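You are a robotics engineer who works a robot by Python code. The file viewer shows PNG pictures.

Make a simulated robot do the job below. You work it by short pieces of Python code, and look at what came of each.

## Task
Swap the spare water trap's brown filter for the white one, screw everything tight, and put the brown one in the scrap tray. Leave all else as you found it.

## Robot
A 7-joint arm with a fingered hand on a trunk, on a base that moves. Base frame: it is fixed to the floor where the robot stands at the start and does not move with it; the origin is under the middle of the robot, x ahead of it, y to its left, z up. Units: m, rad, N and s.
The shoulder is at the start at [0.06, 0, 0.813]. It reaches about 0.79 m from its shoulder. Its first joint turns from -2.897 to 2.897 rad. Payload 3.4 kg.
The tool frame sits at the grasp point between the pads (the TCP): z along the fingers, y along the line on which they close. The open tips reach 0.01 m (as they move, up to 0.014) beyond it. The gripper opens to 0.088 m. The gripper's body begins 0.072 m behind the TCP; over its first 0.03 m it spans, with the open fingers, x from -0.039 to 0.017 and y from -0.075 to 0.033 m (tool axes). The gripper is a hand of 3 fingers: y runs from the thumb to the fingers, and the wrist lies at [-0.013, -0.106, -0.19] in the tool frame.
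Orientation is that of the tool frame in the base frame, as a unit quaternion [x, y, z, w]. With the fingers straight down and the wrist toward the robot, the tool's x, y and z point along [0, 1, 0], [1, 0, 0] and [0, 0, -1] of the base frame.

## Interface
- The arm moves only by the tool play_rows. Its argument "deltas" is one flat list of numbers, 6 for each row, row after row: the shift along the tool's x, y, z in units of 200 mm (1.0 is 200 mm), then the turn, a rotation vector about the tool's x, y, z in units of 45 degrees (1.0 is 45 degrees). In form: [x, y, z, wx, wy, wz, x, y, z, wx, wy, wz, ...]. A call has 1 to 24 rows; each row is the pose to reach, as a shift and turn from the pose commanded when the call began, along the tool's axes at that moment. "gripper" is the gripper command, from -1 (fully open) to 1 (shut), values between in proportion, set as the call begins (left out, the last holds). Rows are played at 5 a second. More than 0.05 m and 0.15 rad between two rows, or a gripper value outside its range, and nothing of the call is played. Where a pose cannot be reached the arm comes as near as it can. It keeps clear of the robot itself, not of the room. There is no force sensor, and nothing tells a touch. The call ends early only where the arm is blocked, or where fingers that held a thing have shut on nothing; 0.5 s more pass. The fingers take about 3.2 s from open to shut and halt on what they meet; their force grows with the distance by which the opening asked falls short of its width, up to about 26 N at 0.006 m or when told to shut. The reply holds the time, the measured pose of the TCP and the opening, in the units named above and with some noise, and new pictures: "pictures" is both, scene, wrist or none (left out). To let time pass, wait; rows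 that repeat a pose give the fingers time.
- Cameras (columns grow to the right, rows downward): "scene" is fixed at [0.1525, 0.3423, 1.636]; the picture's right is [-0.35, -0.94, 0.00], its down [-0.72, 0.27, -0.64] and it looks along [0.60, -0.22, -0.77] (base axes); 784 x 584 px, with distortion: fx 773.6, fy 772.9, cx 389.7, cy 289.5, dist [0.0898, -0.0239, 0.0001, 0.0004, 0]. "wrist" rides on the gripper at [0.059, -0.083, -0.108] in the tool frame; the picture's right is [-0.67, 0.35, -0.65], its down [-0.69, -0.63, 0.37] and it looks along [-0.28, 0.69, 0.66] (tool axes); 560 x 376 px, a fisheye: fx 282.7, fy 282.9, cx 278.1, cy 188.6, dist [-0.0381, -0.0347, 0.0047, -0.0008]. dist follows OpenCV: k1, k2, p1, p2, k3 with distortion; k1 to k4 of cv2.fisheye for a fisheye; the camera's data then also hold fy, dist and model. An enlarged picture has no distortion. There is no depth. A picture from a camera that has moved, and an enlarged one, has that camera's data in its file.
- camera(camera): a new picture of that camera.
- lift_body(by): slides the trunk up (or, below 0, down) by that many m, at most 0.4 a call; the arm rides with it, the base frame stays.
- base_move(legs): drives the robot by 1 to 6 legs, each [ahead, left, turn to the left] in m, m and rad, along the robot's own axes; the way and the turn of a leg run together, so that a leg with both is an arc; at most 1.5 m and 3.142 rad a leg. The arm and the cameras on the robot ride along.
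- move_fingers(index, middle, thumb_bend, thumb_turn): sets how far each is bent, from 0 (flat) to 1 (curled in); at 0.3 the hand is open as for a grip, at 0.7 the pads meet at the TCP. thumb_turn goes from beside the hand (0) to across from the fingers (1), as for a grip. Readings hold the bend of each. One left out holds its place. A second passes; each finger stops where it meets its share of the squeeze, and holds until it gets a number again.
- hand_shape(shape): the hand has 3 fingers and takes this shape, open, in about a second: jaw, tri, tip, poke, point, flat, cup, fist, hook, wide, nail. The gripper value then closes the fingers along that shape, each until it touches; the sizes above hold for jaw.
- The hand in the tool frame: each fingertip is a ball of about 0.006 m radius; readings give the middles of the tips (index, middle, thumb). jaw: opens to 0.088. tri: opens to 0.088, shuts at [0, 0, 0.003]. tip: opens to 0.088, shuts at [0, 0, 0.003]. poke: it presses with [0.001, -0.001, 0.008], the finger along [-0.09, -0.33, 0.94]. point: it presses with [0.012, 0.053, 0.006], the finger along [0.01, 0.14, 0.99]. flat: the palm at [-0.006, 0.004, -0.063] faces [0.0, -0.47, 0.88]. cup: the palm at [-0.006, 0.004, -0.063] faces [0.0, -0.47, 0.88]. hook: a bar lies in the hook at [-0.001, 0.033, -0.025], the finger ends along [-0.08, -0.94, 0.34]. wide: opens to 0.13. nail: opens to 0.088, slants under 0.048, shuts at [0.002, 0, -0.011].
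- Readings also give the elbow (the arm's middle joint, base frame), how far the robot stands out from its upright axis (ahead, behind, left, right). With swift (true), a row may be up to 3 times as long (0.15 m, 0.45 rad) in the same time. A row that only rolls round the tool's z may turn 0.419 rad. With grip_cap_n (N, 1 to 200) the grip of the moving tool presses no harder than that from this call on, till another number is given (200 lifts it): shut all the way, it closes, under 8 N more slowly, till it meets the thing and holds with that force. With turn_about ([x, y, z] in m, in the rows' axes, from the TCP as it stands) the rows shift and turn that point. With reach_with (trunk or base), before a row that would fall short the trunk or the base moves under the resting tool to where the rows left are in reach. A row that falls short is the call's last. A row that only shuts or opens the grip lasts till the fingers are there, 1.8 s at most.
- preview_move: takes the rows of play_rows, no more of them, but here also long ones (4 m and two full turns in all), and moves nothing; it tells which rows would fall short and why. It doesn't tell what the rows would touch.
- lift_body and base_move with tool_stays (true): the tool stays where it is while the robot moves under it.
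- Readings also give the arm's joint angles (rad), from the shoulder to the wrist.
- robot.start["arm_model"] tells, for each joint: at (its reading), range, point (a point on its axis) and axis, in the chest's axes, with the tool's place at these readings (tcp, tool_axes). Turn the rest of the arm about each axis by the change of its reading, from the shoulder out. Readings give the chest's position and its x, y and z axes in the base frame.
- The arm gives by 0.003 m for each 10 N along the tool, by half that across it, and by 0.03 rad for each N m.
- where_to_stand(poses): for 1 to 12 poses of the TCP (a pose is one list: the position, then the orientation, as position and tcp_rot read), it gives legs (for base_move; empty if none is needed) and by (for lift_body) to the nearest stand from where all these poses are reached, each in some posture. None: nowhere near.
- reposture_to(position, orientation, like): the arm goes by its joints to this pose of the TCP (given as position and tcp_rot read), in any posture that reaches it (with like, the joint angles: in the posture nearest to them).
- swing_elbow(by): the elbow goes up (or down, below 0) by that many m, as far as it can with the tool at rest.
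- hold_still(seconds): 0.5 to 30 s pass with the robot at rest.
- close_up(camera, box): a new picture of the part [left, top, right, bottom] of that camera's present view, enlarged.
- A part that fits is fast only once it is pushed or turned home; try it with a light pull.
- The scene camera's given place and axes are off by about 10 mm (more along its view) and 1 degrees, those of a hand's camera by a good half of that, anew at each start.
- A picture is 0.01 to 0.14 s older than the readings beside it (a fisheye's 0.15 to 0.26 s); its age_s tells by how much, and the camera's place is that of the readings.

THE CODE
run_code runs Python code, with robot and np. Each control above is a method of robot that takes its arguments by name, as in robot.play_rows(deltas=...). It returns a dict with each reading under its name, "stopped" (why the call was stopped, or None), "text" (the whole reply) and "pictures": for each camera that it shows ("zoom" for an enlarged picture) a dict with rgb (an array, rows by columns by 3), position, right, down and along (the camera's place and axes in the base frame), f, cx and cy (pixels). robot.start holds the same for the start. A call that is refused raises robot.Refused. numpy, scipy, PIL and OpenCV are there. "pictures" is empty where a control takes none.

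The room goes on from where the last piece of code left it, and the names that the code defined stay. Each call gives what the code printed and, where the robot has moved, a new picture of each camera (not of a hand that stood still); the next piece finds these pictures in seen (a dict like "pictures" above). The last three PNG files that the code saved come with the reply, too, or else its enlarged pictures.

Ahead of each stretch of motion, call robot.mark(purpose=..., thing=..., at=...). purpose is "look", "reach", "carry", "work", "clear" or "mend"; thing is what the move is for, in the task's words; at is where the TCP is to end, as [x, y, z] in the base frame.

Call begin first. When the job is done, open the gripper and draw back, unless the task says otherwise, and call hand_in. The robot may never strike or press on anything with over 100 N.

Request:
begin()

```text
The code runs in /workdir/runs/start0.
clock: 0.0
position: [0.2279, 0.3217, 0.9082]
tcp_rot: [0.707, 0.707, 0.0, 0.002]
width: 0.0876
shape: jaw
bend: [0.3, 0.3, 0.3, 0.97]
fingertips: [[0.0056, 0.0488, 0.0017], [-0.0086, 0.0497, 0.0028], [0.0004, -0.0496, 0.0011]]
joint angles: [-0.958, -0.129, 0.374, 1.73, -0.588, 1.395, 1.396]
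elbow: [0.0507, 0.0068, 1.0759]
trunk travel left (down, up): [-0.286, 0.304]
robot x, y, heading: [0.0004, -0.0008, -0.004]
stands out: [0.291, 0.245, 0.399, 0.236]
chest position: [-0.0005, 0.0002, 0.8127]
chest axes: [[1.0, 0.0, 0.0008], [0.0, 1.0, -0.0009], [-0.0008, 0.0009, 1.0]]
at 0 s; pictures: scene, wrist
```

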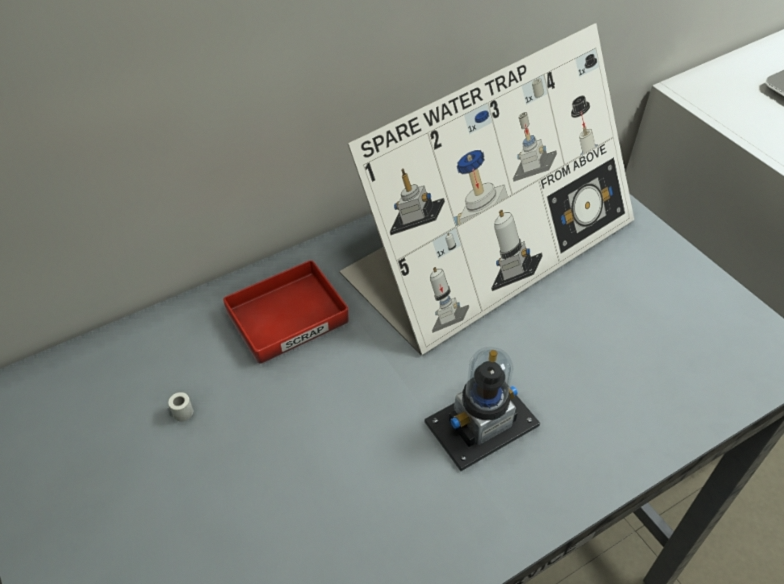

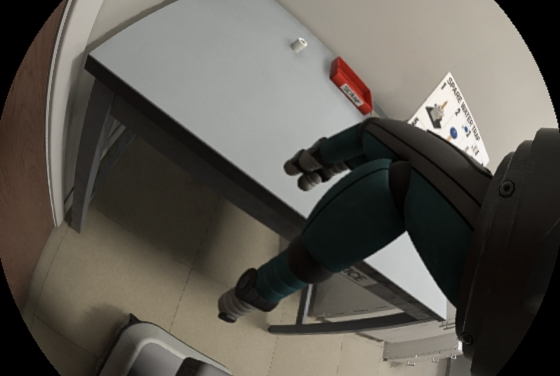

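```python
from PIL import Image
print(robot.start.keys())
print(robot.start['arm_model'])
def save(p,name):
    Image.fromarray(np.asarray(p['rgb']).astype(np.uint8)).save(name)
r=robot.close_up(camera='scene',box=[340,10,650,250]); save(r['pictures']['zoom'],'a.png')
print({k:v for k,v in r['pictures']['zoom'].items() if k!='rgb'}, r['pictures']['zoom']['rgb'].shape)
r=robot.close_up(camera='scene',box=[380,140,650,360]); save(r['pictures']['zoom'],'b.png')
r=robot.close_up(camera='scene',box=[400,335,570,475]); save(r['pictures']['zoom'],'c.png')
```

```text
dict_keys(['stopped', 'text', 'clock', 'position', 'tcp_rot', 'width', 'shape', 'bend', 'fingertips', 'joint angles', 'elbow', 'trunk travel left (down, up)', 'robot x, y, heading', 'stands out', 'chest position', 'chest axes', 'pictures', 'arm_model'])
{'at': [-0.95819, -0.12985, 0.37298, 1.72945, -0.58783, 1.39452, 1.39696], 'range': [[-2.86234, 2.86234], [-1.46608, 2.05949], [-2.56563, 2.56563], [0.03491, 2.56563], [-2.86234, 2.86234], [-2.00713, 2.00713], [-3.00197, 3.00197]], 'point': [[0.0605, -0.0006, -0.1532], [0.0607, -0.0008, 0.0003], [0.0549, -0.0091, 0.0778], [0.0495, 0.0045, 0.2626], [0.0722, 0.1025, 0.2932], [0.1233, 0.3073, 0.2854], [0.1654, 0.3073, 0.2294]], 'axis': [[-0.0008, 0.0009, -1.0], [-0.8182, 0.575, 0.0012], [-0.0736, -0.1069, 0.9915], [-0.9697, 0.2398, -0.0462], [0.2416, 0.9697, -0.0369], [-0.787, 0.1735, -0.592], [0.6012, 0.0007, -0.7991]], 'slides': [False, False, False, False, False, False, False], 'tcp': [0.229, 0.3201, 0.0955], 'tool_axes': [[0.0, 1.0, 0.0009], [1.0, 0.0, -0.0007], [-0.0007, 0.0009, -1.0]]}
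{'position': array([0.1525, 0.3423, 1.636 ]), 'right': array([-0.3467, -0.938 ,  0.    ]), 'down': array([-0.7181,  0.2654, -0.6434]), 'along': array([ 0.6035, -0.2231, -0.7655]), 'f': 1905.0, 'cx': 135.7, 'cy': 681.2, 'age_s': 0.113} (585, 784, 3)
at 0 s; pictures: a.png, b.png, c.png
```

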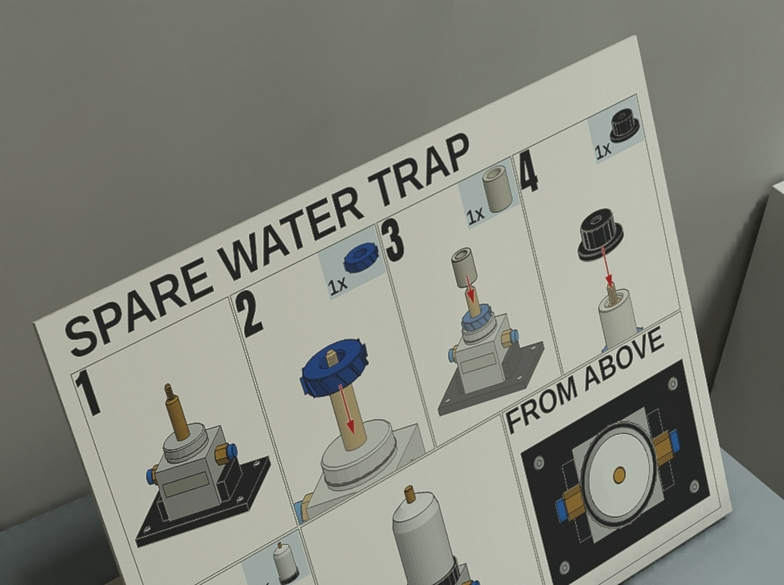

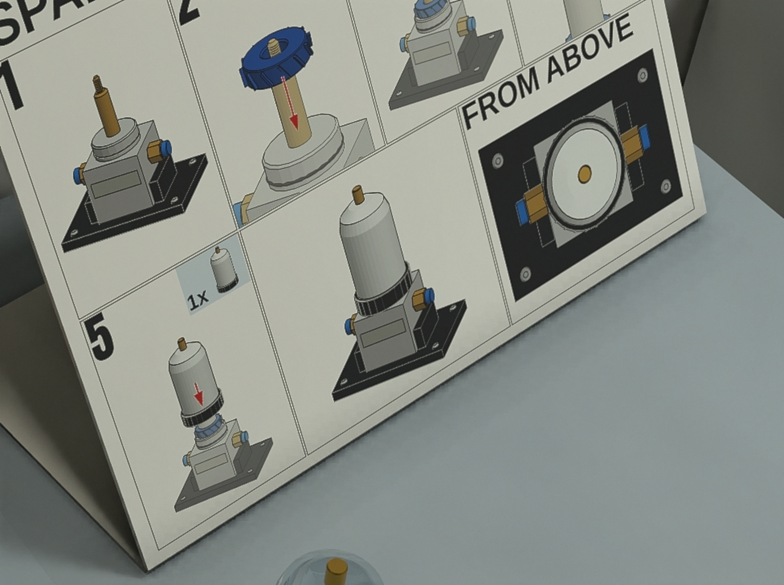

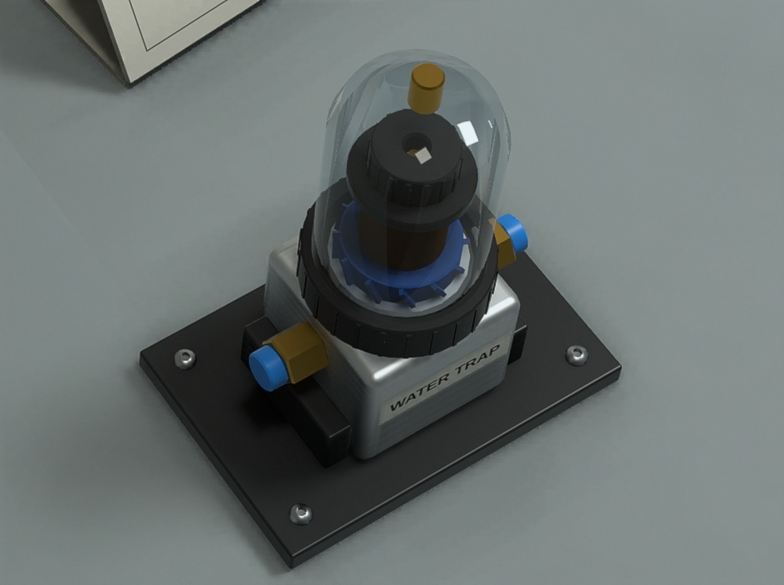

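```python
Z={}
def zoom(cam,box,name):
    r=robot.close_up(camera=cam,box=box); p=r['pictures']['zoom']; Z[name]=p; save(p,name+'.png'); return p
zoom('scene',[130,370,230,445],'wf')
zoom('scene',[205,245,365,375],'tray')
zoom('scene',[500,40,620,180],'card')
print({k:v for k,v in robot.start['pictures']['scene'].items() if k!='rgb'})
print({k:v for k,v in robot.start['pictures']['wrist'].items() if k!='rgb'})
```

```text
{'position': array([0.1525, 0.3423, 1.636 ]), 'right': array([-0.3467, -0.938 ,  0.    ]), 'down': array([-0.7181,  0.2654, -0.6434]), 'along': array([ 0.6035, -0.2231, -0.7655]), 'f': 773.6, 'cx': 389.7, 'cy': 289.5, 'fy': 772.9, 'dist': array([ 0.0898, -0.0239,  0.0001,  0.0004,  0.    ]), 'model': 'radial', 'age_s': 0.113}
{'position': array([0.1449, 0.3806, 1.0174]), 'right': array([ 0.3483, -0.6683,  0.6573]), 'down': array([-0.6287, -0.6866, -0.365 ]), 'along': array([ 0.6953, -0.2862, -0.6593]), 'f': 282.7, 'cx': 278.1, 'cy': 188.6, 'fy': 282.9, 'dist': array([-0.0381, -0.0347,  0.0047, -0.0008]), 'model': 'fisheye', 'age_s': 0.215}
at 0 s; pictures: wf.png, tray.png, card.png
```

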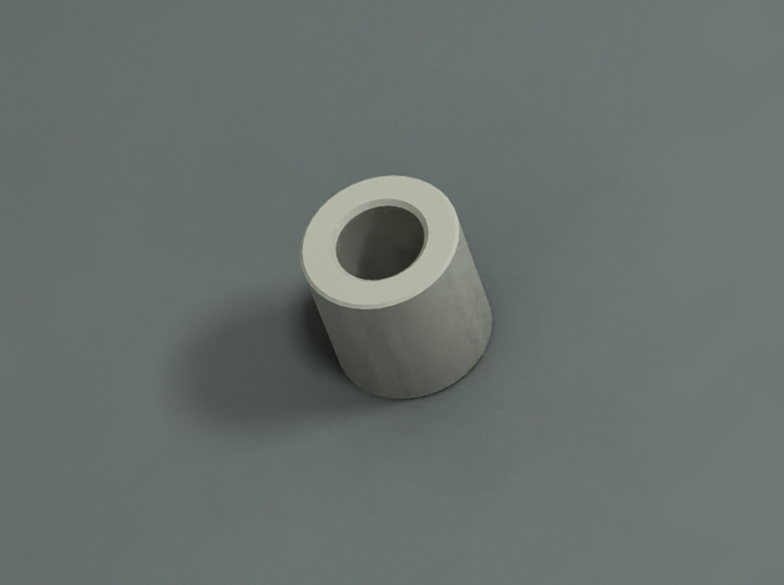

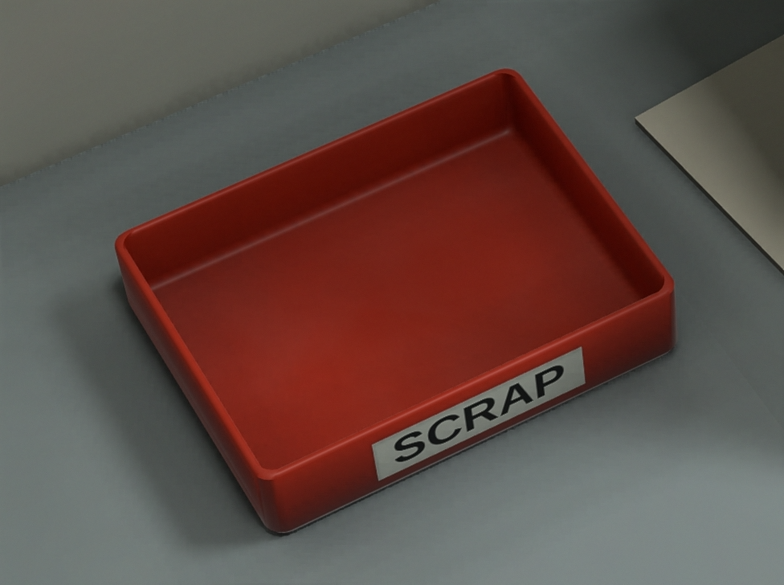

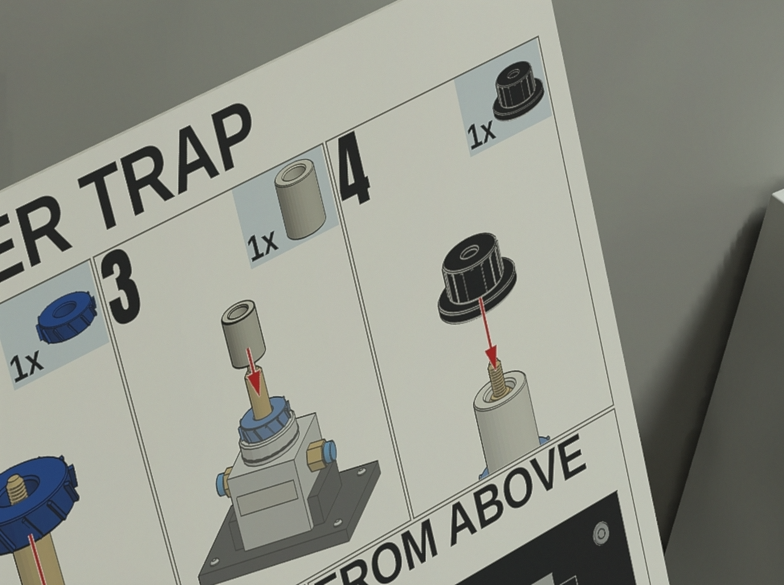

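```python
import cv2
from scipy.spatial.transform import Rotation as Rot
def ray(p,u,v):
    m=p.get('model')
    K=np.array([[p['f'],0,p['cx']],[0,p.get('fy',p['f']),p['cy']],[0,0,1.]])
    pt=np.array([[[u,v]]],float)
    if m=='fisheye': x,y=cv2.fisheye.undistortPoints(pt,K,np.array(p['dist'],float))[0,0]
    elif m=='radial': x,y=cv2.undistortPoints(pt,K,np.array(p['dist'],float))[0,0]
    else: x,y=(u-p['cx'])/p['f'],(v-p['cy'])/p['f']
    d=x*np.array(p['right'])+y*np.array(p['down'])+np.array(p['along'])
    return np.array(p['position'],float),d/np.linalg.norm(d)
def proj(p,P):
    P=np.atleast_2d(np.array(P,float))-np.array(p['position'])
    c=np.stack([P@p['right'],P@p['down'],P@p['along']],1)
    m=p.get('model')
    K=np.array([[p['f'],0,p['cx']],[0,p.get('fy',p['f']),p['cy']],[0,0,1.]])
    if m=='fisheye': o=cv2.fisheye.projectPoints(c[None],np.zeros(3),np.zeros(3),K,np.array(p['dist'],float))[0][0]
    elif m=='radial': o=cv2.projectPoints(c,np.zeros(3),np.zeros(3),K,np.array(p['dist'],float))[0][:,0]
    else: o=np.stack([c[:,0]/c[:,2]*p['f']+p['cx'],c[:,1]/c[:,2]*p['f']+p['cy']],1)
    return o
def onz(p,u,v,z):
    o,d=ray(p,u,v); return o+d*(z-o[2])/d[2]
def tri(rs):
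    A=np.zeros((3,3));b=np.zeros(3)
    for o,d in rs:
        M=np.eye(3)-np.outer(d,d);A+=M;b+=M@o
    P=np.linalg.solve(A,b)
    return P,[np.linalg.norm(np.cross(P-o,d)) for o,d in rs]
np.set_printoptions(precision=4,suppress=True)
zoom('wrist',[270,20,390,120],'w0')
zoom('scene',[400,335,570,475],'trap0')
```

```text
at 0 s; pictures: w0.png, trap0.png
```

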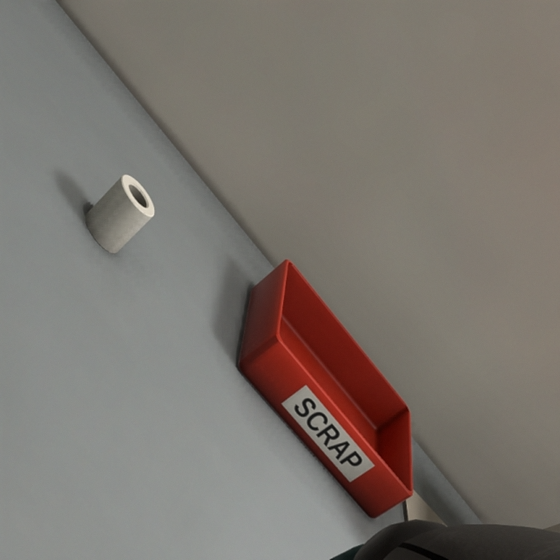

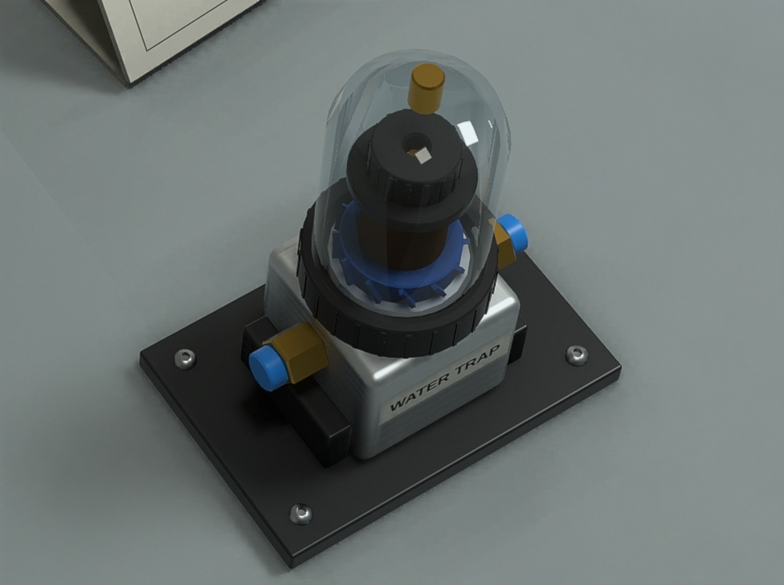

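```python
print('wf top',tri([ray(Z['wf'],380,240),ray(Z['w0'],138,196)]))
for a,b in [((268,475),(278,337)),((120,240),(288,261)),((510,72),(409,408)),((672,285),(411,492)),((275,532),(238,365)),((672,348),(376,517))]:
    print(tri([ray(Z['tray'],*a),ray(Z['w0'],*b)]))
```

```text
wf top (array([0.7205, 0.4069, 0.8172]), [np.float64(0.0009926107809703107), np.float64(0.0009926107809702521)])
(array([0.7598, 0.3012, 0.8182]), [np.float64(0.0013600011491580579), np.float64(0.0013600011491581357)])
(array([0.8617, 0.3213, 0.8169]), [np.float64(0.0006094811956209766), np.float64(0.0006094811956209713)])
(array([0.8869, 0.1923, 0.8175]), [np.float64(0.002653269995405219), np.float64(0.0026532699954051045)])
(array([0.7874, 0.1721, 0.8176]), [np.float64(0.003625368650262729), np.float64(0.003625368650262786)])
(array([0.7587, 0.3031, 0.7918]), [np.float64(0.0015814272597897026), np.float64(0.0015814272597897859)])
(array([0.7818, 0.1737, 0.7942]), [np.float64(0.002318150495637534), np.float64(0.002318150495637576)])
at 0 s; pictures: none, as the robot has not moved
```

```python
zt=0.79
p=Z['trap0']
c=[onz(p,*a,zt+0.008) for a in [(139,354),(293,558),(621,367)]]
print(c, np.linalg.norm(c[0]-c[1]),np.linalg.norm(c[2]-c[1]))
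s=[onz(p,*a,zt+0.009) for a in [(184,358),(301,513),(577,354)]]
C=(s[0]+s[2])/2; print(C,(c[0]+c[2])/2)
def onaxis(p,u,v,xy):
    o,d=ray(p,u,v); t=((np.array(xy[:2])-o[:2])@d[:2])/(d[:2]@d[:2]); P=o+t*d; return P,t
for n,uv in [('drain top',(428,76)),('drain bottom',(425,103)),('nut top',(417,146)),('flange',(413,172)),('blue',(402,240)),('collar top',(399,250))]:
    P,t=onaxis(p,*uv,C); print(n,P,t/p['f'])
print('wf',onz(Z['wf'],380,240,0.817), np.linalg.norm(onz(Z['wf'],301,258,0.817)-onz(Z['wf'],459,225,0.817)))
for uv in [(0,367),(640,200),(784,330),(784,408),(505,582)]:
    print(uv,onz(robot.start['pictures']['scene'],*uv,zt))
print('card',onz(robot.start['pictures']['scene'],422,354,zt),onz(robot.start['pictures']['scene'],634,221,zt),onz(robot.start['pictures']['scene'],341,272,zt))
print('table corner',onz(robot.start['pictures']['wrist'],88,54,zt),onz(robot.start['pictures']['wrist'],445,320,zt))
zoom('scene',[450,340,530,430],'trap1')
zoom('scene',[480,195,560,300],'card1')
zoom('scene',[385,160,455,240],'card2')
```

```text
[array([0.6012, 0.1308, 0.798 ]), array([0.5248, 0.1147, 0.798 ]), array([ 0.5479, -0.0008,  0.798 ])] 0.07804019923130756 0.11776147165158377
[0.5753 0.0644 0.799 ] [0.5745 0.065  0.798 ]
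drain top [0.5756 0.0649 0.9412] 0.00026487754636217323
drain bottom [0.5754 0.0645 0.929 ] 0.00026791557864386186
nut top [0.5754 0.0646 0.9088] 0.00027300156814677484
flange [0.5753 0.0645 0.8963] 0.0002761712650087839
blue [0.5752 0.0642 0.8623] 0.0002848964400173691
collar top [0.5754 0.0645 0.857 ] 0.00028626849046330924
wf [0.7207 0.4079 0.817 ] 0.024659377433631356
(0, 367) [0.8713 0.6138 0.79  ]
(640, 200) [ 0.8555 -0.3351  0.79  ]
(784, 330) [ 0.5696 -0.3754  0.79  ]
(784, 408) [ 0.4697 -0.2963  0.79  ]
(505, 582) [0.3919 0.122  0.79  ]
card [0.699  0.0943 0.79  ] [ 0.8184 -0.3018  0.79  ] [0.8753 0.1507 0.79  ]
table corner [0.317  0.5589 0.79  ] [ 0.5002 -0.3658  0.79  ]
at 0 s; pictures: trap1.png, card1.png, card2.png
```

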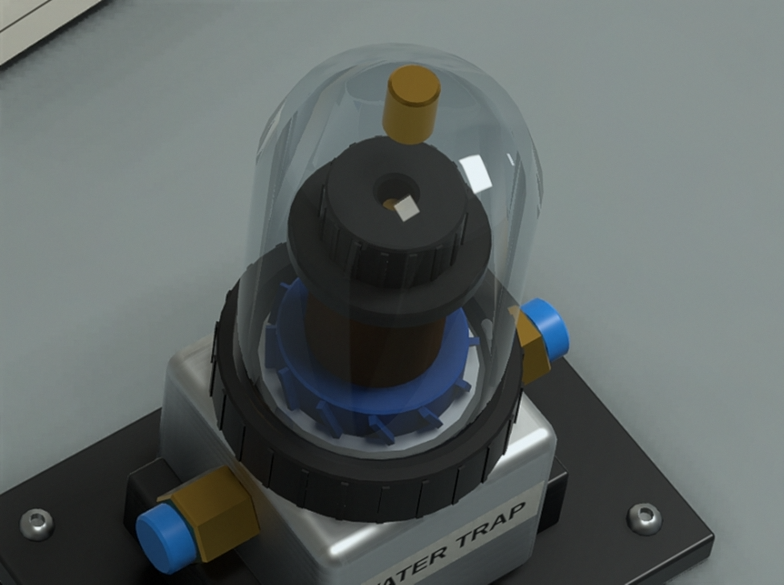

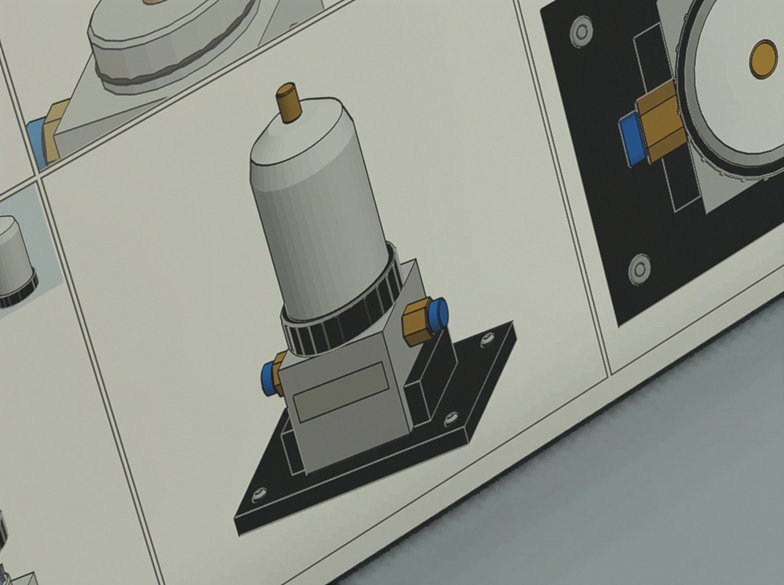

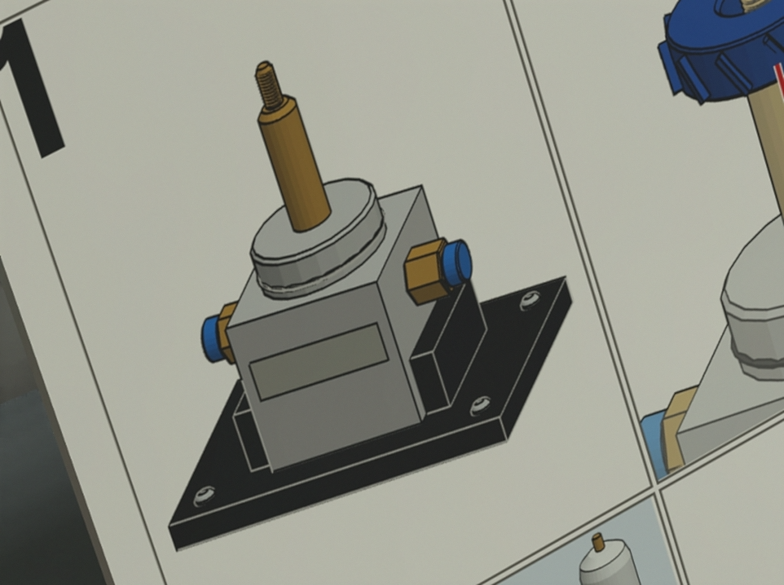

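```python
R0=np.array([[0,1,0],[1,0,0],[0,0,-1.]]).T
def Ryaw(psi): return Rot.from_euler('z',psi,degrees=True).as_matrix()@R0
def pose(P,psi): return list(map(float,P))+list(map(float,Rot.from_matrix(Ryaw(psi)).as_quat()))
T=[0.575,0.0645]
poses=[pose(T+[0.9],a) for a in (-110,-60,0,60,110)]+[pose(T+[1.0],a) for a in (-100,100)]+[pose([0.72,0.408,0.805],25),pose([0.82,0.247,0.81],5),pose([0.82,0.247,0.87],5)]
r=robot.where_to_stand(poses=poses); print(r['text'])
am=robot.start['arm_model']
q0=np.array(am['at']);PT=np.array(am['point']);AX=np.array(am['axis']);RG=np.array(am['range'])
def fk(q):
    R=np.eye(3);t=np.zeros(3);pts=[]
    for i in range(7):
        pts.append(R@PT[i]+t)
        Ri=Rot.from_rotvec(AX[i]/np.linalg.norm(AX[i])*(q[i]-q0[i])).as_matrix()
        t=R@(PT[i]-Ri@PT[i])+t;R=R@Ri
    return R@np.array(am['tcp'])+t,R@np.array(am['tool_axes']).T,np.array(pts)
for q4 in (0.035,0.2,0.4,0.6,1.0,2.0,2.56):
    q=q0.copy();q[3]=q4;_,_,pts=fk(q);print(q4,np.linalg.norm(pts[5]-pts[1]))
S=robot.start['pictures']['scene'];W=robot.start['pictures']['wrist']
print('card top left',tri([ray(S,349,143),ray(W,450,72)]))
for uv in [(132,322),(105,365),(228,370)]: print(onz(W,*uv,0.25))
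```

```text
legs: [[0.3, 0.075, 0.0]]
by: 0.0
0.035 0.5720609800601836
0.2 0.5749685132115787
0.4 0.5732889065455625
0.6 0.5659249759225952
1.0 0.5345030333046066
2.0 0.3686748483428
2.56 0.23445390521297146
card top left (array([0.848 , 0.1384, 1.0452]), [np.float64(0.001780356717431035), np.float64(0.0017803567174310116)])
[0.2026 0.2278 0.25  ]
[0.0384 0.2311 0.25  ]
[ 0.235  -0.0987  0.25  ]
at 0 s; pictures: scene, wrist
```

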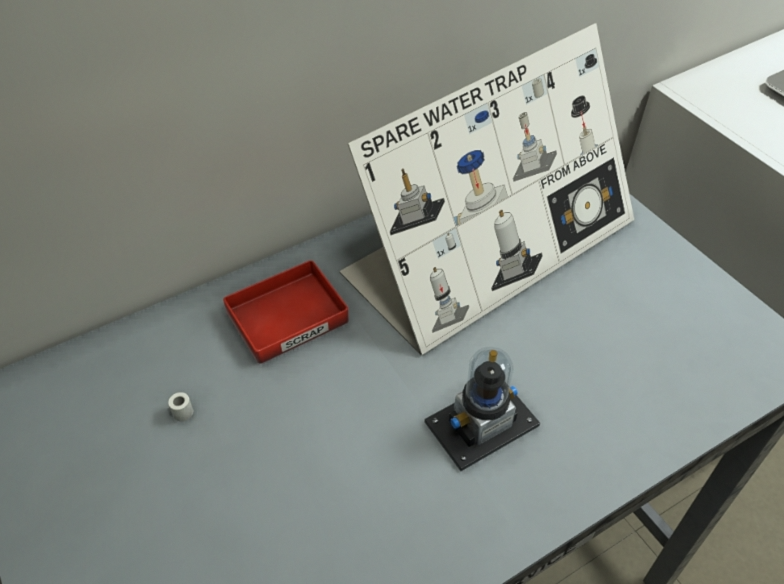

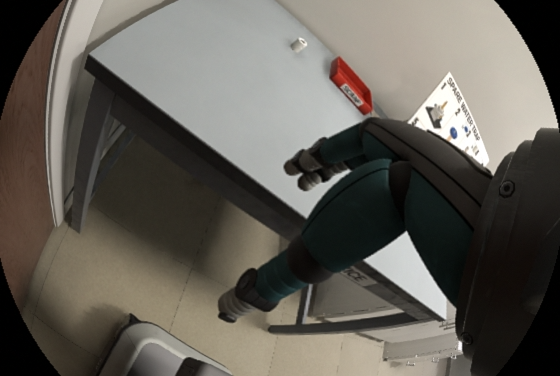

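```python
def ik(q,P,R,chest,it=60,q3=0.0):
    q=q.copy()
    for _ in range(it):
        p,Rc,pts=fk(q)
        e=np.r_[np.array(P)-chest-p,Rot.from_matrix(R@Rc.T).as_rotvec()*0.3]
        J=np.zeros((6,7))
        Rr=np.eye(3)
        for i in range(7):
            a=Rr@AX[i];J[:3,i]=np.cross(a,p-pts[i]);J[3:,i]=a*0.3
            Rr=Rr@Rot.from_rotvec(AX[i]/np.linalg.norm(AX[i])*(q[i]-q0[i])).as_matrix()
        Jp=J.T@np.linalg.inv(J@J.T+1e-4*np.eye(6))
        g=np.zeros(7);g[2]=-(q[2]-q3)*0.1
        dq=Jp@e+(np.eye(7)-Jp@J)@g
        q=np.clip(q+np.clip(dq,-.2,.2),RG[:,0],RG[:,1])
    return q,np.linalg.norm(e)
for chest in ([0.13,0.16,0.813+0.12],):
    chest=np.array(chest)
    qs,e=ik(q0,T+[0.9],Ryaw(0),chest,200);print(chest,qs,e)
    for sg in (1,-1):
        q=qs.copy()
        for a in range(0,181,15):
            q,e=ik(q,T+[0.9],Ryaw(a*sg),chest,30);print(a*sg,q.round(2),round(e,4))
    for P,a in (([0.72,0.408,0.805],25),([0.82,0.247,0.81],8),([0.82,0.247,0.88],8),(T+[1.0],0),(T+[1.0],90)):
        q,e=ik(qs,P,Ryaw(a),chest,100);print(P,q.round(2),round(e,4))
```

```text
[0.13  0.16  0.933] [ 0.3676 -0.1145 -0.0003  2.1402  0.4305  0.5436 -0.6735] 1.317378451191403e-08
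0 [ 0.37 -0.11 -0.    2.14  0.43  0.54 -0.67] 0.0
15 [ 0.41 -0.05 -0.03  2.07  0.64  0.7  -1.11] 0.0
30 [ 0.47  0.03 -0.02  1.98  0.72  0.89 -1.41] 0.0
45 [ 0.51  0.13 -0.    1.86  0.72  1.07 -1.63] 0.0
60 [ 0.51  0.23  0.    1.74  0.69  1.25 -1.81] 0.0
75 [ 0.5   0.33  0.    1.6   0.63  1.42 -1.97] 0.0
90 [ 0.47  0.43  0.01  1.46  0.56  1.57 -2.13] 0.0
105 [ 0.43  0.51  0.01  1.34  0.48  1.72 -2.29] 0.0
120 [ 0.39  0.59  0.01  1.22  0.39  1.84 -2.47] 0.0
135 [ 0.33  0.64  0.01  1.13  0.28  1.94 -2.66] 0.0
150 [ 0.28  0.68  0.01  1.08  0.16  2.01 -2.87] 0.0
165 [ 0.3   0.68  0.14  1.08 -0.03  2.01 -3.  ] 0.0153
180 [ 0.45  0.7   0.49  1.12 -0.32  2.01 -3.  ] 0.046
0 [ 0.37 -0.11 -0.    2.14  0.43  0.54 -0.67] 0.0
-15 [ 0.35 -0.15  0.07  2.17  0.05  0.47 -0.05] 0.0
-30 [ 0.3  -0.14  0.11  2.17 -0.38  0.53  0.61] 0.0
-45 [ 0.17 -0.1   0.07  2.13 -0.63  0.69  1.1 ] 0.0
-60 [ 0.06 -0.03  0.03  2.05 -0.72  0.89  1.42] 0.0
-75 [-0.    0.06  0.01  1.95 -0.73  1.08  1.66] 0.0
-90 [-0.03  0.16  0.    1.83 -0.69  1.26  1.86] 0.0
-105 [-0.03  0.26 -0.    1.7  -0.62  1.43  2.03] 0.0
-120 [-0.01  0.36 -0.    1.57 -0.54  1.58  2.2 ] 0.0
-135 [ 0.02  0.45 -0.01  1.43 -0.45  1.72  2.37] 0.0
-150 [ 0.06  0.53 -0.01  1.31 -0.35  1.84  2.55] 0.0
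-165 [ 0.11  0.6  -0.01  1.2  -0.24  1.94  2.75] 0.0
-180 [ 0.16  0.65 -0.01  1.12 -0.11  2.    2.96] 0.0
[0.72, 0.408, 0.805] [-0.41  0.68  0.01  1.39  0.02  0.42 -0.04] 0.0
[0.82, 0.247, 0.81] [-0.12  0.9  -0.    1.    0.03  0.59 -0.04] 0.0
[0.82, 0.247, 0.88] [-0.11  0.84 -0.    0.87  0.02  0.78 -0.03] 0.0
[0.575, 0.0645, 1.0] [ 0.37 -0.18  0.    1.88  0.29  0.85 -0.49] 0.0
[0.575, 0.0645, 1.0] [ 0.47  0.4   0.    1.18  0.59  1.84 -1.96] 0.0
at 0 s; pictures: none, as the robot has not moved
```

```python
robot.mark(purpose='reach',thing="water trap's bowl",at=[0.575,0.0645,0.9])
r=robot.lift_body(by=0.12); print(r['stopped'])
r=robot.base_move(legs=[[0.14,0.10,0.0]]); print(r['text'])
last=r
```

```text
None
clock: 3.4
position: [0.3676, 0.4222, 1.0292]
tcp_rot: [0.706, 0.708, 0.0, 0.002]
width: 0.0875
shape: jaw
bend: [0.3, 0.3, 0.3, 0.97]
fingertips: [[0.0056, 0.0488, 0.0017], [-0.0086, 0.0497, 0.0028], [0.0004, -0.0496, 0.0011]]
joint angles: [-0.958, -0.131, 0.372, 1.733, -0.588, 1.393, 1.396]
elbow: [0.1885, 0.1045, 1.196]
trunk travel left (down, up): [-0.407, 0.183]
robot x, y, heading: [0.1401, 0.0992, 0.002]
stands out: [0.291, 0.264, 0.398, 0.264]
chest position: [0.1386, 0.1017, 0.9328]
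chest axes: [[1.0, 0.0017, 0.0014], [-0.0017, 1.0, -0.0006], [-0.0014, 0.0006, 1.0]]
at 3 s; pictures: scene, wrist
```

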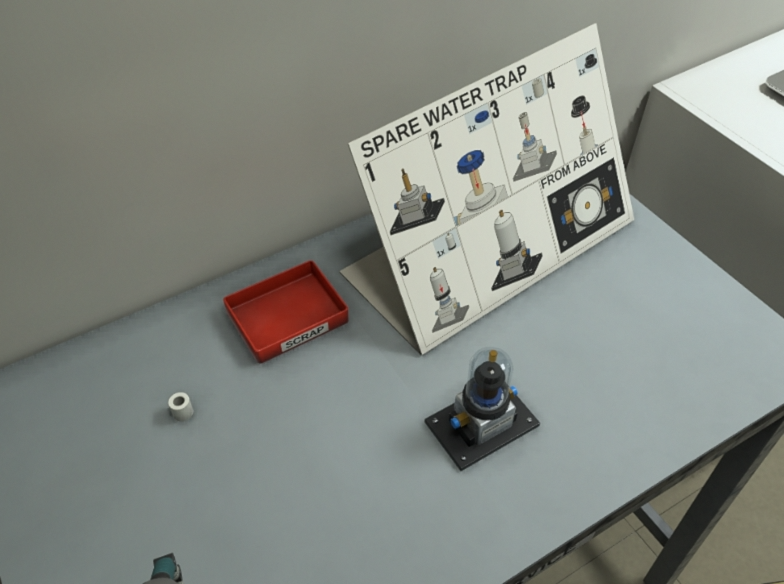

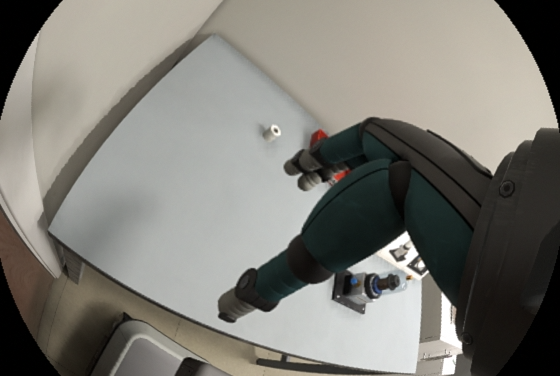

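```python
def zoom(cam,box,name,sv=True):
    r=robot.close_up(camera=cam,box=[int(round(b)) for b in box]); p=dict(r['pictures']['zoom']); p['cam']=cam
    p['rd']={k:v for k,v in r.items() if k not in('pictures','text')}
    Z[name]=p
    if sv: save(p,name+'.png')
    return p
p=zoom('wrist',[325,245,425,330],'w1trap'); print(p['rd'])
zoom('wrist',[240,100,305,165],'w1wf')
zoom('wrist',[200,130,360,335],'w1fing')
for i in range(5):
    r=robot.camera(camera='wrist'); print(r.get('position'),r.get('tcp_rot'),r['pictures']['wrist']['position'],r['pictures']['wrist']['along'])
```

```text
{'stopped': None, '4.02 times; it has an f, cx and cy of its own': ''}
None None [0.2849 0.4806 1.1365] [ 0.6981 -0.2839 -0.6572]
None None [0.2849 0.4806 1.1365] [ 0.6981 -0.2839 -0.6572]
None None [0.2849 0.4806 1.1365] [ 0.6981 -0.2839 -0.6572]
None None [0.2849 0.4806 1.1365] [ 0.6981 -0.2839 -0.6572]
None None [0.2849 0.4806 1.1365] [ 0.6981 -0.2839 -0.6572]
at 3 s; pictures: w1trap.png, w1wf.png, w1fing.png
```

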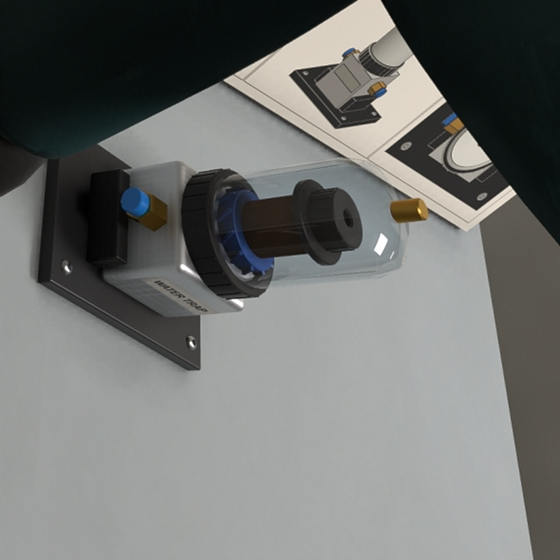

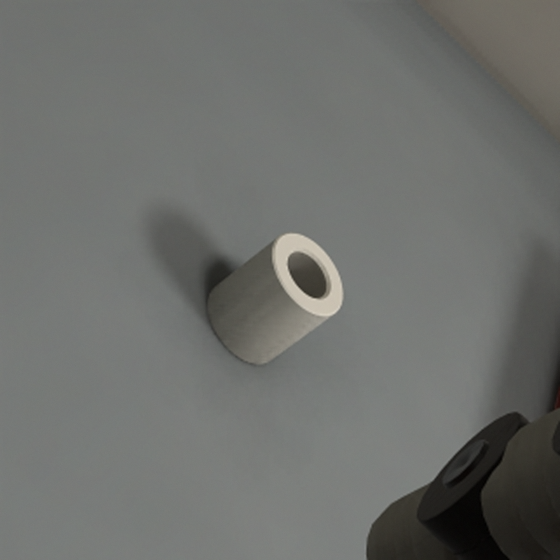

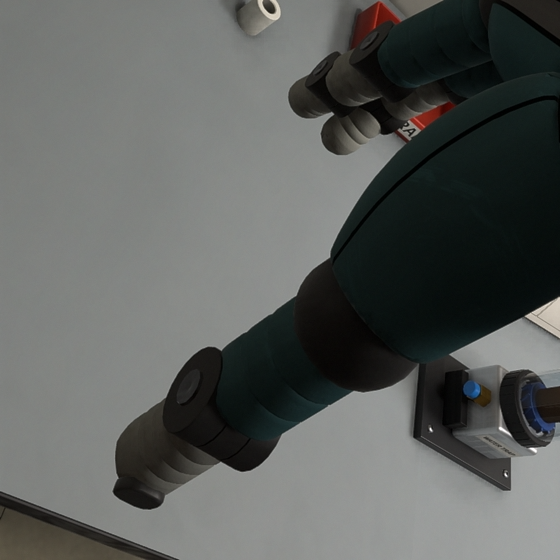

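```python
print('drain',tri([ray(Z['trap0'],428,76),ray(Z['w1trap'],422,209.5)]))
print('nut',tri([ray(Z['trap0'],417,146),ray(Z['w1trap'],348,217)]))
print('screw',tri([ray(Z['trap0'],301,512),ray(Z['w1trap'],68,267)]),tri([ray(Z['trap0'],577,353),ray(Z['w1trap'],192,342)]))
print('wf',tri([ray(Z['wf'],380,240),ray(Z['w0'],138,196),ray(Z['w1wf'],309,275)]),tri([ray(Z['w0'],138,196),ray(Z['w1wf'],309,275)]))
from scipy.spatial.transform import Slerp
class St: pass
st=St()
st.P=np.array(last['position'],float); st.R=Rot.from_quat(last['tcp_rot']).as_matrix(); st.psi=0.0
def yawof(R): return np.degrees(np.arctan2(R[1,1],R[0,1]))
def rows_for(ps):
    d=[]
    for P,R in ps:
        d+=list(st.R.T@(np.array(P)-st.P)/0.2)
        rv=Rot.from_matrix(st.R.T@R).as_rotvec()
        d+=list(rv/(np.pi/4))
    return [float(x) for x in d]
def brief(r):
    R=Rot.from_quat(r['tcp_rot']).as_matrix()
    e=Rot.from_matrix(R@st.R.T).as_rotvec()
    print('t',r['clock'],'pos',np.array(r['position']),'err mm',((np.array(r['position'])-st.P)*1000).round(1),'yaw %.1f'%yawof(R),'rot err deg',np.degrees(e).round(2),'w',r['width'],'stopped',r['stopped'],'q',np.array(r['joint angles']).round(2))
LOG=[]
def play(ps,quiet=False,**kw):
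    global last
    r=robot.play_rows(deltas=rows_for(ps),**kw); last=r; LOG.append(r)
    if r['stopped'] is None:
        st.P=np.array(ps[-1][0],float);st.R=ps[-1][1].copy()
    else:
        print('STOP',r['text'])
        st.P=np.array(r['position'],float); st.R=Rot.from_quat(r['tcp_rot']).as_matrix()
    if not quiet: brief(r)
    return r
def line(P,psi=None,P0=None,psi0=None,step=0.04,astep=8.0,n=None):
    P0=st.P if P0 is None else np.array(P0,float); psi0=st.psi if psi0 is None else psi0
    psi=psi0 if psi is None else psi; P=np.array(P,float)
    n=n or max(1,int(np.ceil(max(np.linalg.norm(P-P0)/step,abs(psi-psi0)/astep))))
    return [(P0+(P-P0)*k/n,Ryaw(psi0+(psi-psi0)*k/n)) for k in range(1,n+1)]
def go(P,psi=None,step=0.04,astep=8.0,n=None,**kw):
    psi=st.psi if psi is None else psi
    r=play(line(P,psi,step=step,astep=astep,n=n),**kw)
    st.psi=psi if r['stopped'] is None else yawof(st.R)
    return r
print(robot.preview_move(deltas=rows_for(line([0.575,0.0645,0.985],-150)))['text'])
```

```text
drain (array([0.5862, 0.0643, 0.9344]), [np.float64(0.0062871724407058465), np.float64(0.006287172440705878)])
nut (array([0.5857, 0.0649, 0.9037]), [np.float64(0.007117138875413318), np.float64(0.00711713887541321)])
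screw (array([0.5452, 0.109 , 0.7982]), [np.float64(0.007886191277007234), np.float64(0.007886191277007194)]) (array([0.5671, 0.0095, 0.7942]), [np.float64(0.008360851407045934), np.float64(0.008360851407046054)])
wf (array([0.7222, 0.4072, 0.8198]), [np.float64(0.0028632278413682887), np.float64(0.0032866622755362914), np.float64(0.005556819984679676)]) (array([0.7452, 0.4058, 0.8093]), [np.float64(0.0013500232209853597), np.float64(0.0013500232209853918)])
would fall short: row 19 (row 19: joint 6 at its end (1 is at the shoulder); short by 0.012 m and 0.087 rad; the last pose is in reach with the trunk moved by 0.05 m; with reach_with the robot looks for a place from which the rows are in reach)
fingertips at the last pose, as now bent (base frame): [[0.535, 0.036, 0.981], [0.527, 0.048, 0.98], [0.618, 0.09, 0.982]]
at 3 s; pictures: scene, wrist
```

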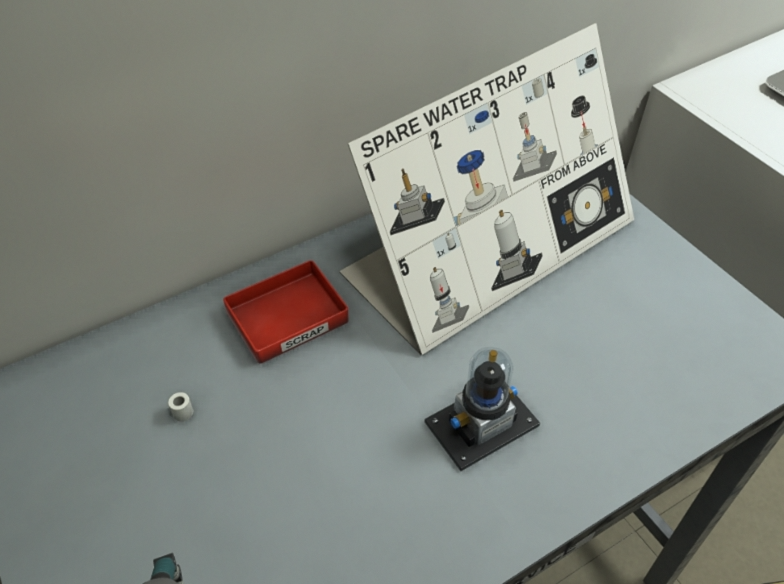

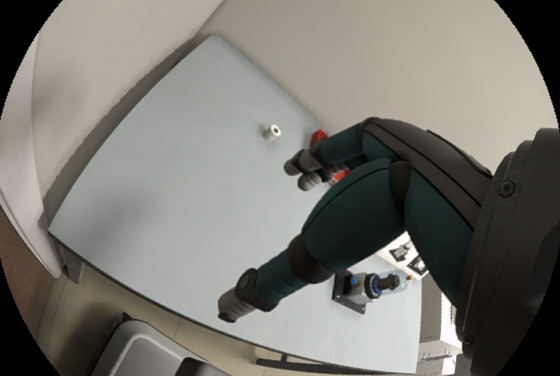

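```python
robot.mark(purpose='reach',thing="water trap's bowl",at=[0.58,0.065,0.9])
r=go([0.475,0.26,1.0],-48,pictures='both')
def zat(cam,P,half,name,sv=True):
    full=robot.camera(camera=cam)['pictures'][cam]
    u,v=proj(full,P)[0]; H,Wd=full['rgb'].shape[:2]
    hx=half*(784/585 if cam=='scene' else 1)
    u=np.clip(u,hx,Wd-hx);v=np.clip(v,half,H-half)
    p=zoom(cam,[u-hx,v-half,u+hx,v+half],name,sv); p['full']={k:v for k,v in full.items() if k!='rgb'}
    p['rd']={k:v for k,v in last.items() if k not in('pictures','text')}
    return p
zat('wrist',[0.58,0.065,0.85],75,'w2trap')
zat('scene',st.P,80,'s2')
```

```text
t 5.9 pos [0.4763 0.2614 0.9981] err mm [ 1.3  1.4 -1.9] yaw -48.2 rot err deg [ 0.04 -0.11 -0.16] w 0.0875 stopped None q [-0.67 -0.18  0.16  1.88 -0.61  1.52  1.74]
at 6 s; pictures: scene, wrist, w2trap.png, s2.png
```

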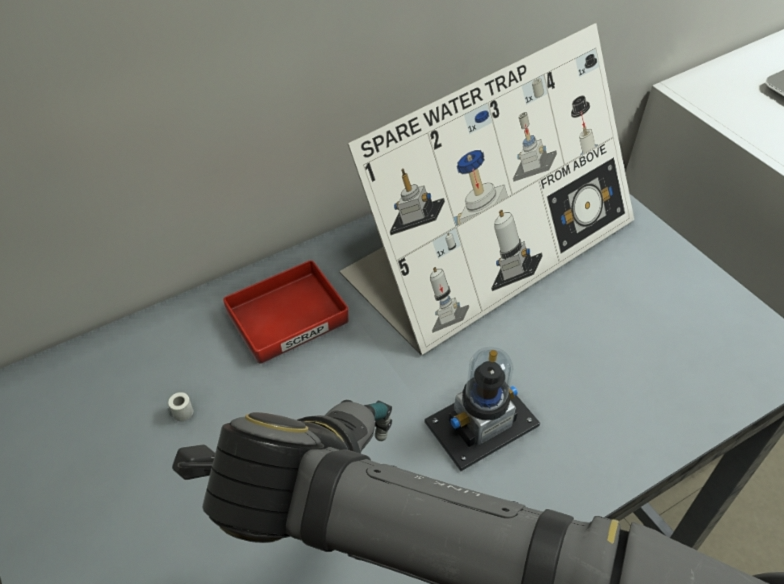

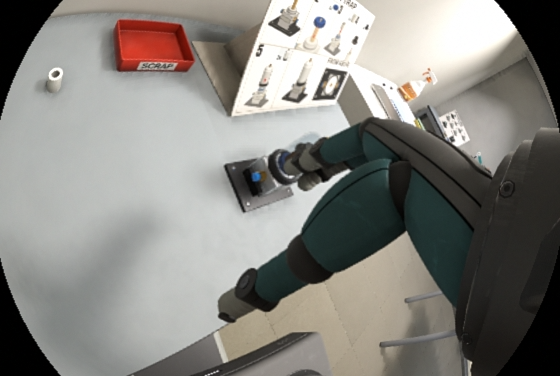

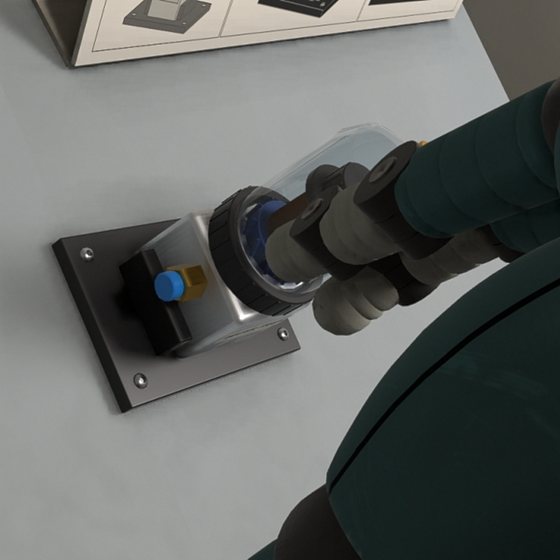

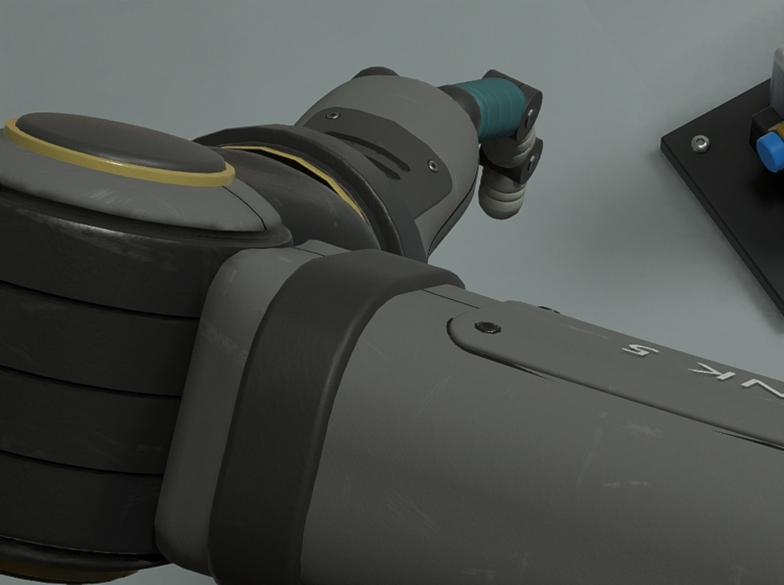

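```python
zat('wrist',[0.722,0.407,0.805],32,'w2wf')
zat('wrist',[0.82,0.247,0.805],55,'w2tray')
zat('wrist',[0.56,0.08,0.80],42,'w2plate')
print(proj(Z['s2'],np.array(last['position'])+Rot.from_quat(last['tcp_rot']).apply(last['fingertips'])))
print(proj(Z['w2trap'],np.array(last['position'])+Rot.from_quat(last['tcp_rot']).apply(last['fingertips'])))
print(proj(S,Z['w2trap']['position']))
Rm=Rot.from_quat(last['tcp_rot']).as_matrix();f=Z['w2trap']['full']
print(Rm.T@(f['position']-last['position']),Rm.T@np.array([f['right'],f['down'],f['along']]).T)
Rm=Rot.from_quat(robot.start['tcp_rot']).as_matrix();f=W
print(Rm.T@(f['position']-robot.start['position']),Rm.T@np.array([f['right'],f['down'],f['along']]).T)
print({k:v for k,v in Z['w2wf'].items() if k not in('rgb','rd')})
```

```text
[[461.5351 138.1691]
 [511.8109 160.3166]
 [280.764  466.1674]]
[[297.1706 290.6252]
 [344.4317 342.9559]
 [ 57.6507 844.9915]]
[[222.5223 450.8315]]
[ 0.0582 -0.0828 -0.1084] [[-0.6701 -0.6865 -0.2822]
 [ 0.3514 -0.6283  0.6941]
 [-0.6538  0.3659  0.6624]]
[ 0.0586 -0.0827 -0.1096] [[-0.6702 -0.6856 -0.2843]
 [ 0.3502 -0.6297  0.6934]
 [-0.6544  0.3652  0.6621]]
{'position': array([0.4642, 0.3618, 1.1065]), 'right': array([-0.2661, -0.7093,  0.6528]), 'down': array([-0.9299,  0.0105, -0.3676]), 'along': array([ 0.2539, -0.7049, -0.6624]), 'f': 305.5, 'cx': 655.1, 'cy': 655.1, 'age_s': 0.191, 'cam': 'wrist', 'full': {'position': array([0.4642, 0.3618, 1.1065]), 'right': array([-0.2661, -0.7093,  0.6528]), 'down': array([-0.9299,  0.0105, -0.3676]), 'along': array([ 0.2539, -0.7049, -0.6624]), 'f': 282.7, 'cx': 278.1, 'cy': 188.6, 'fy': 282.9, 'dist': array([-0.0381, -0.0347,  0.0047, -0.0008]), 'model': 'fisheye', 'age_s': 0.191}}
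at 6 s; pictures: w2wf.png, w2tray.png, w2plate.png
```

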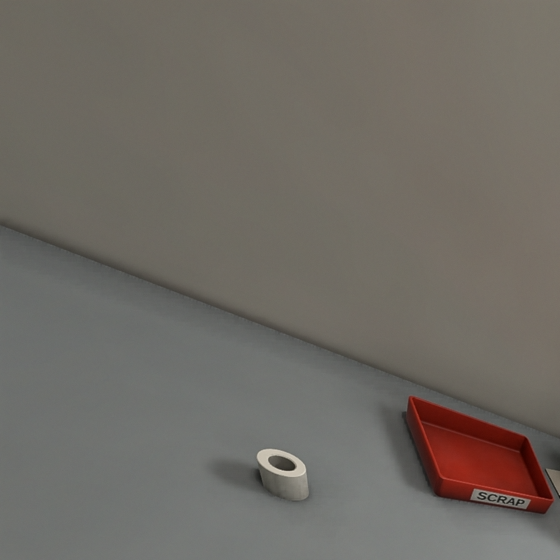

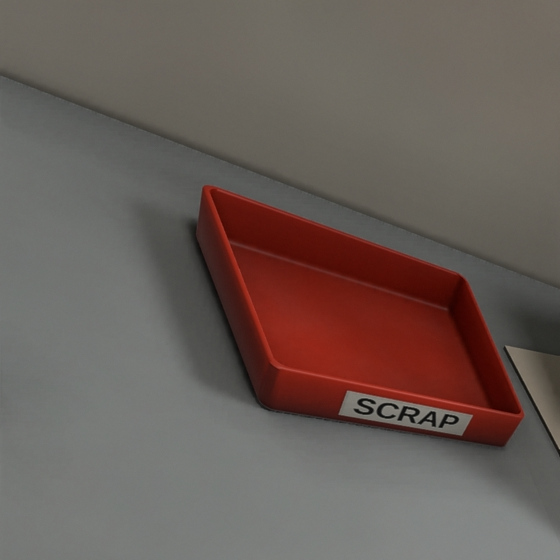

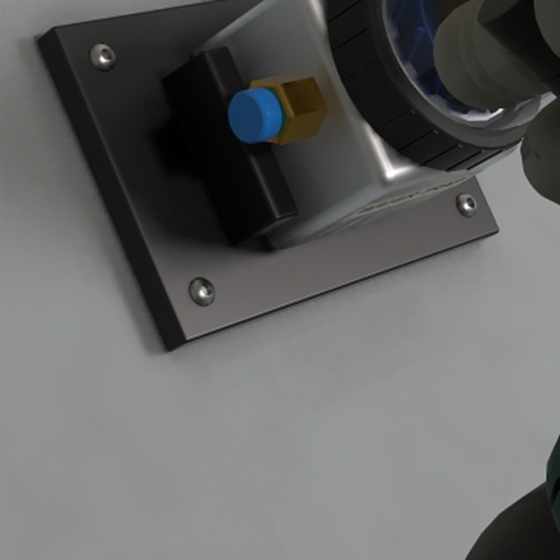

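```python
r=go([0.545,0.135,0.985],-100,pictures='both')
zat('wrist',[0.58,0.065,0.85],75,'w3trap')
zat('scene',st.P,80,'s3')
```

```text
t 7.8 pos [0.5445 0.1362 0.9847] err mm [-0.5  1.2 -0.3] yaw -100.1 rot err deg [-0.11  0.01 -0.1 ] w 0.0875 stopped None q [-0.42  0.13 -0.05  1.6  -0.55  1.76  2.11]
at 8 s; pictures: scene, wrist, w3trap.png, s3.png
```

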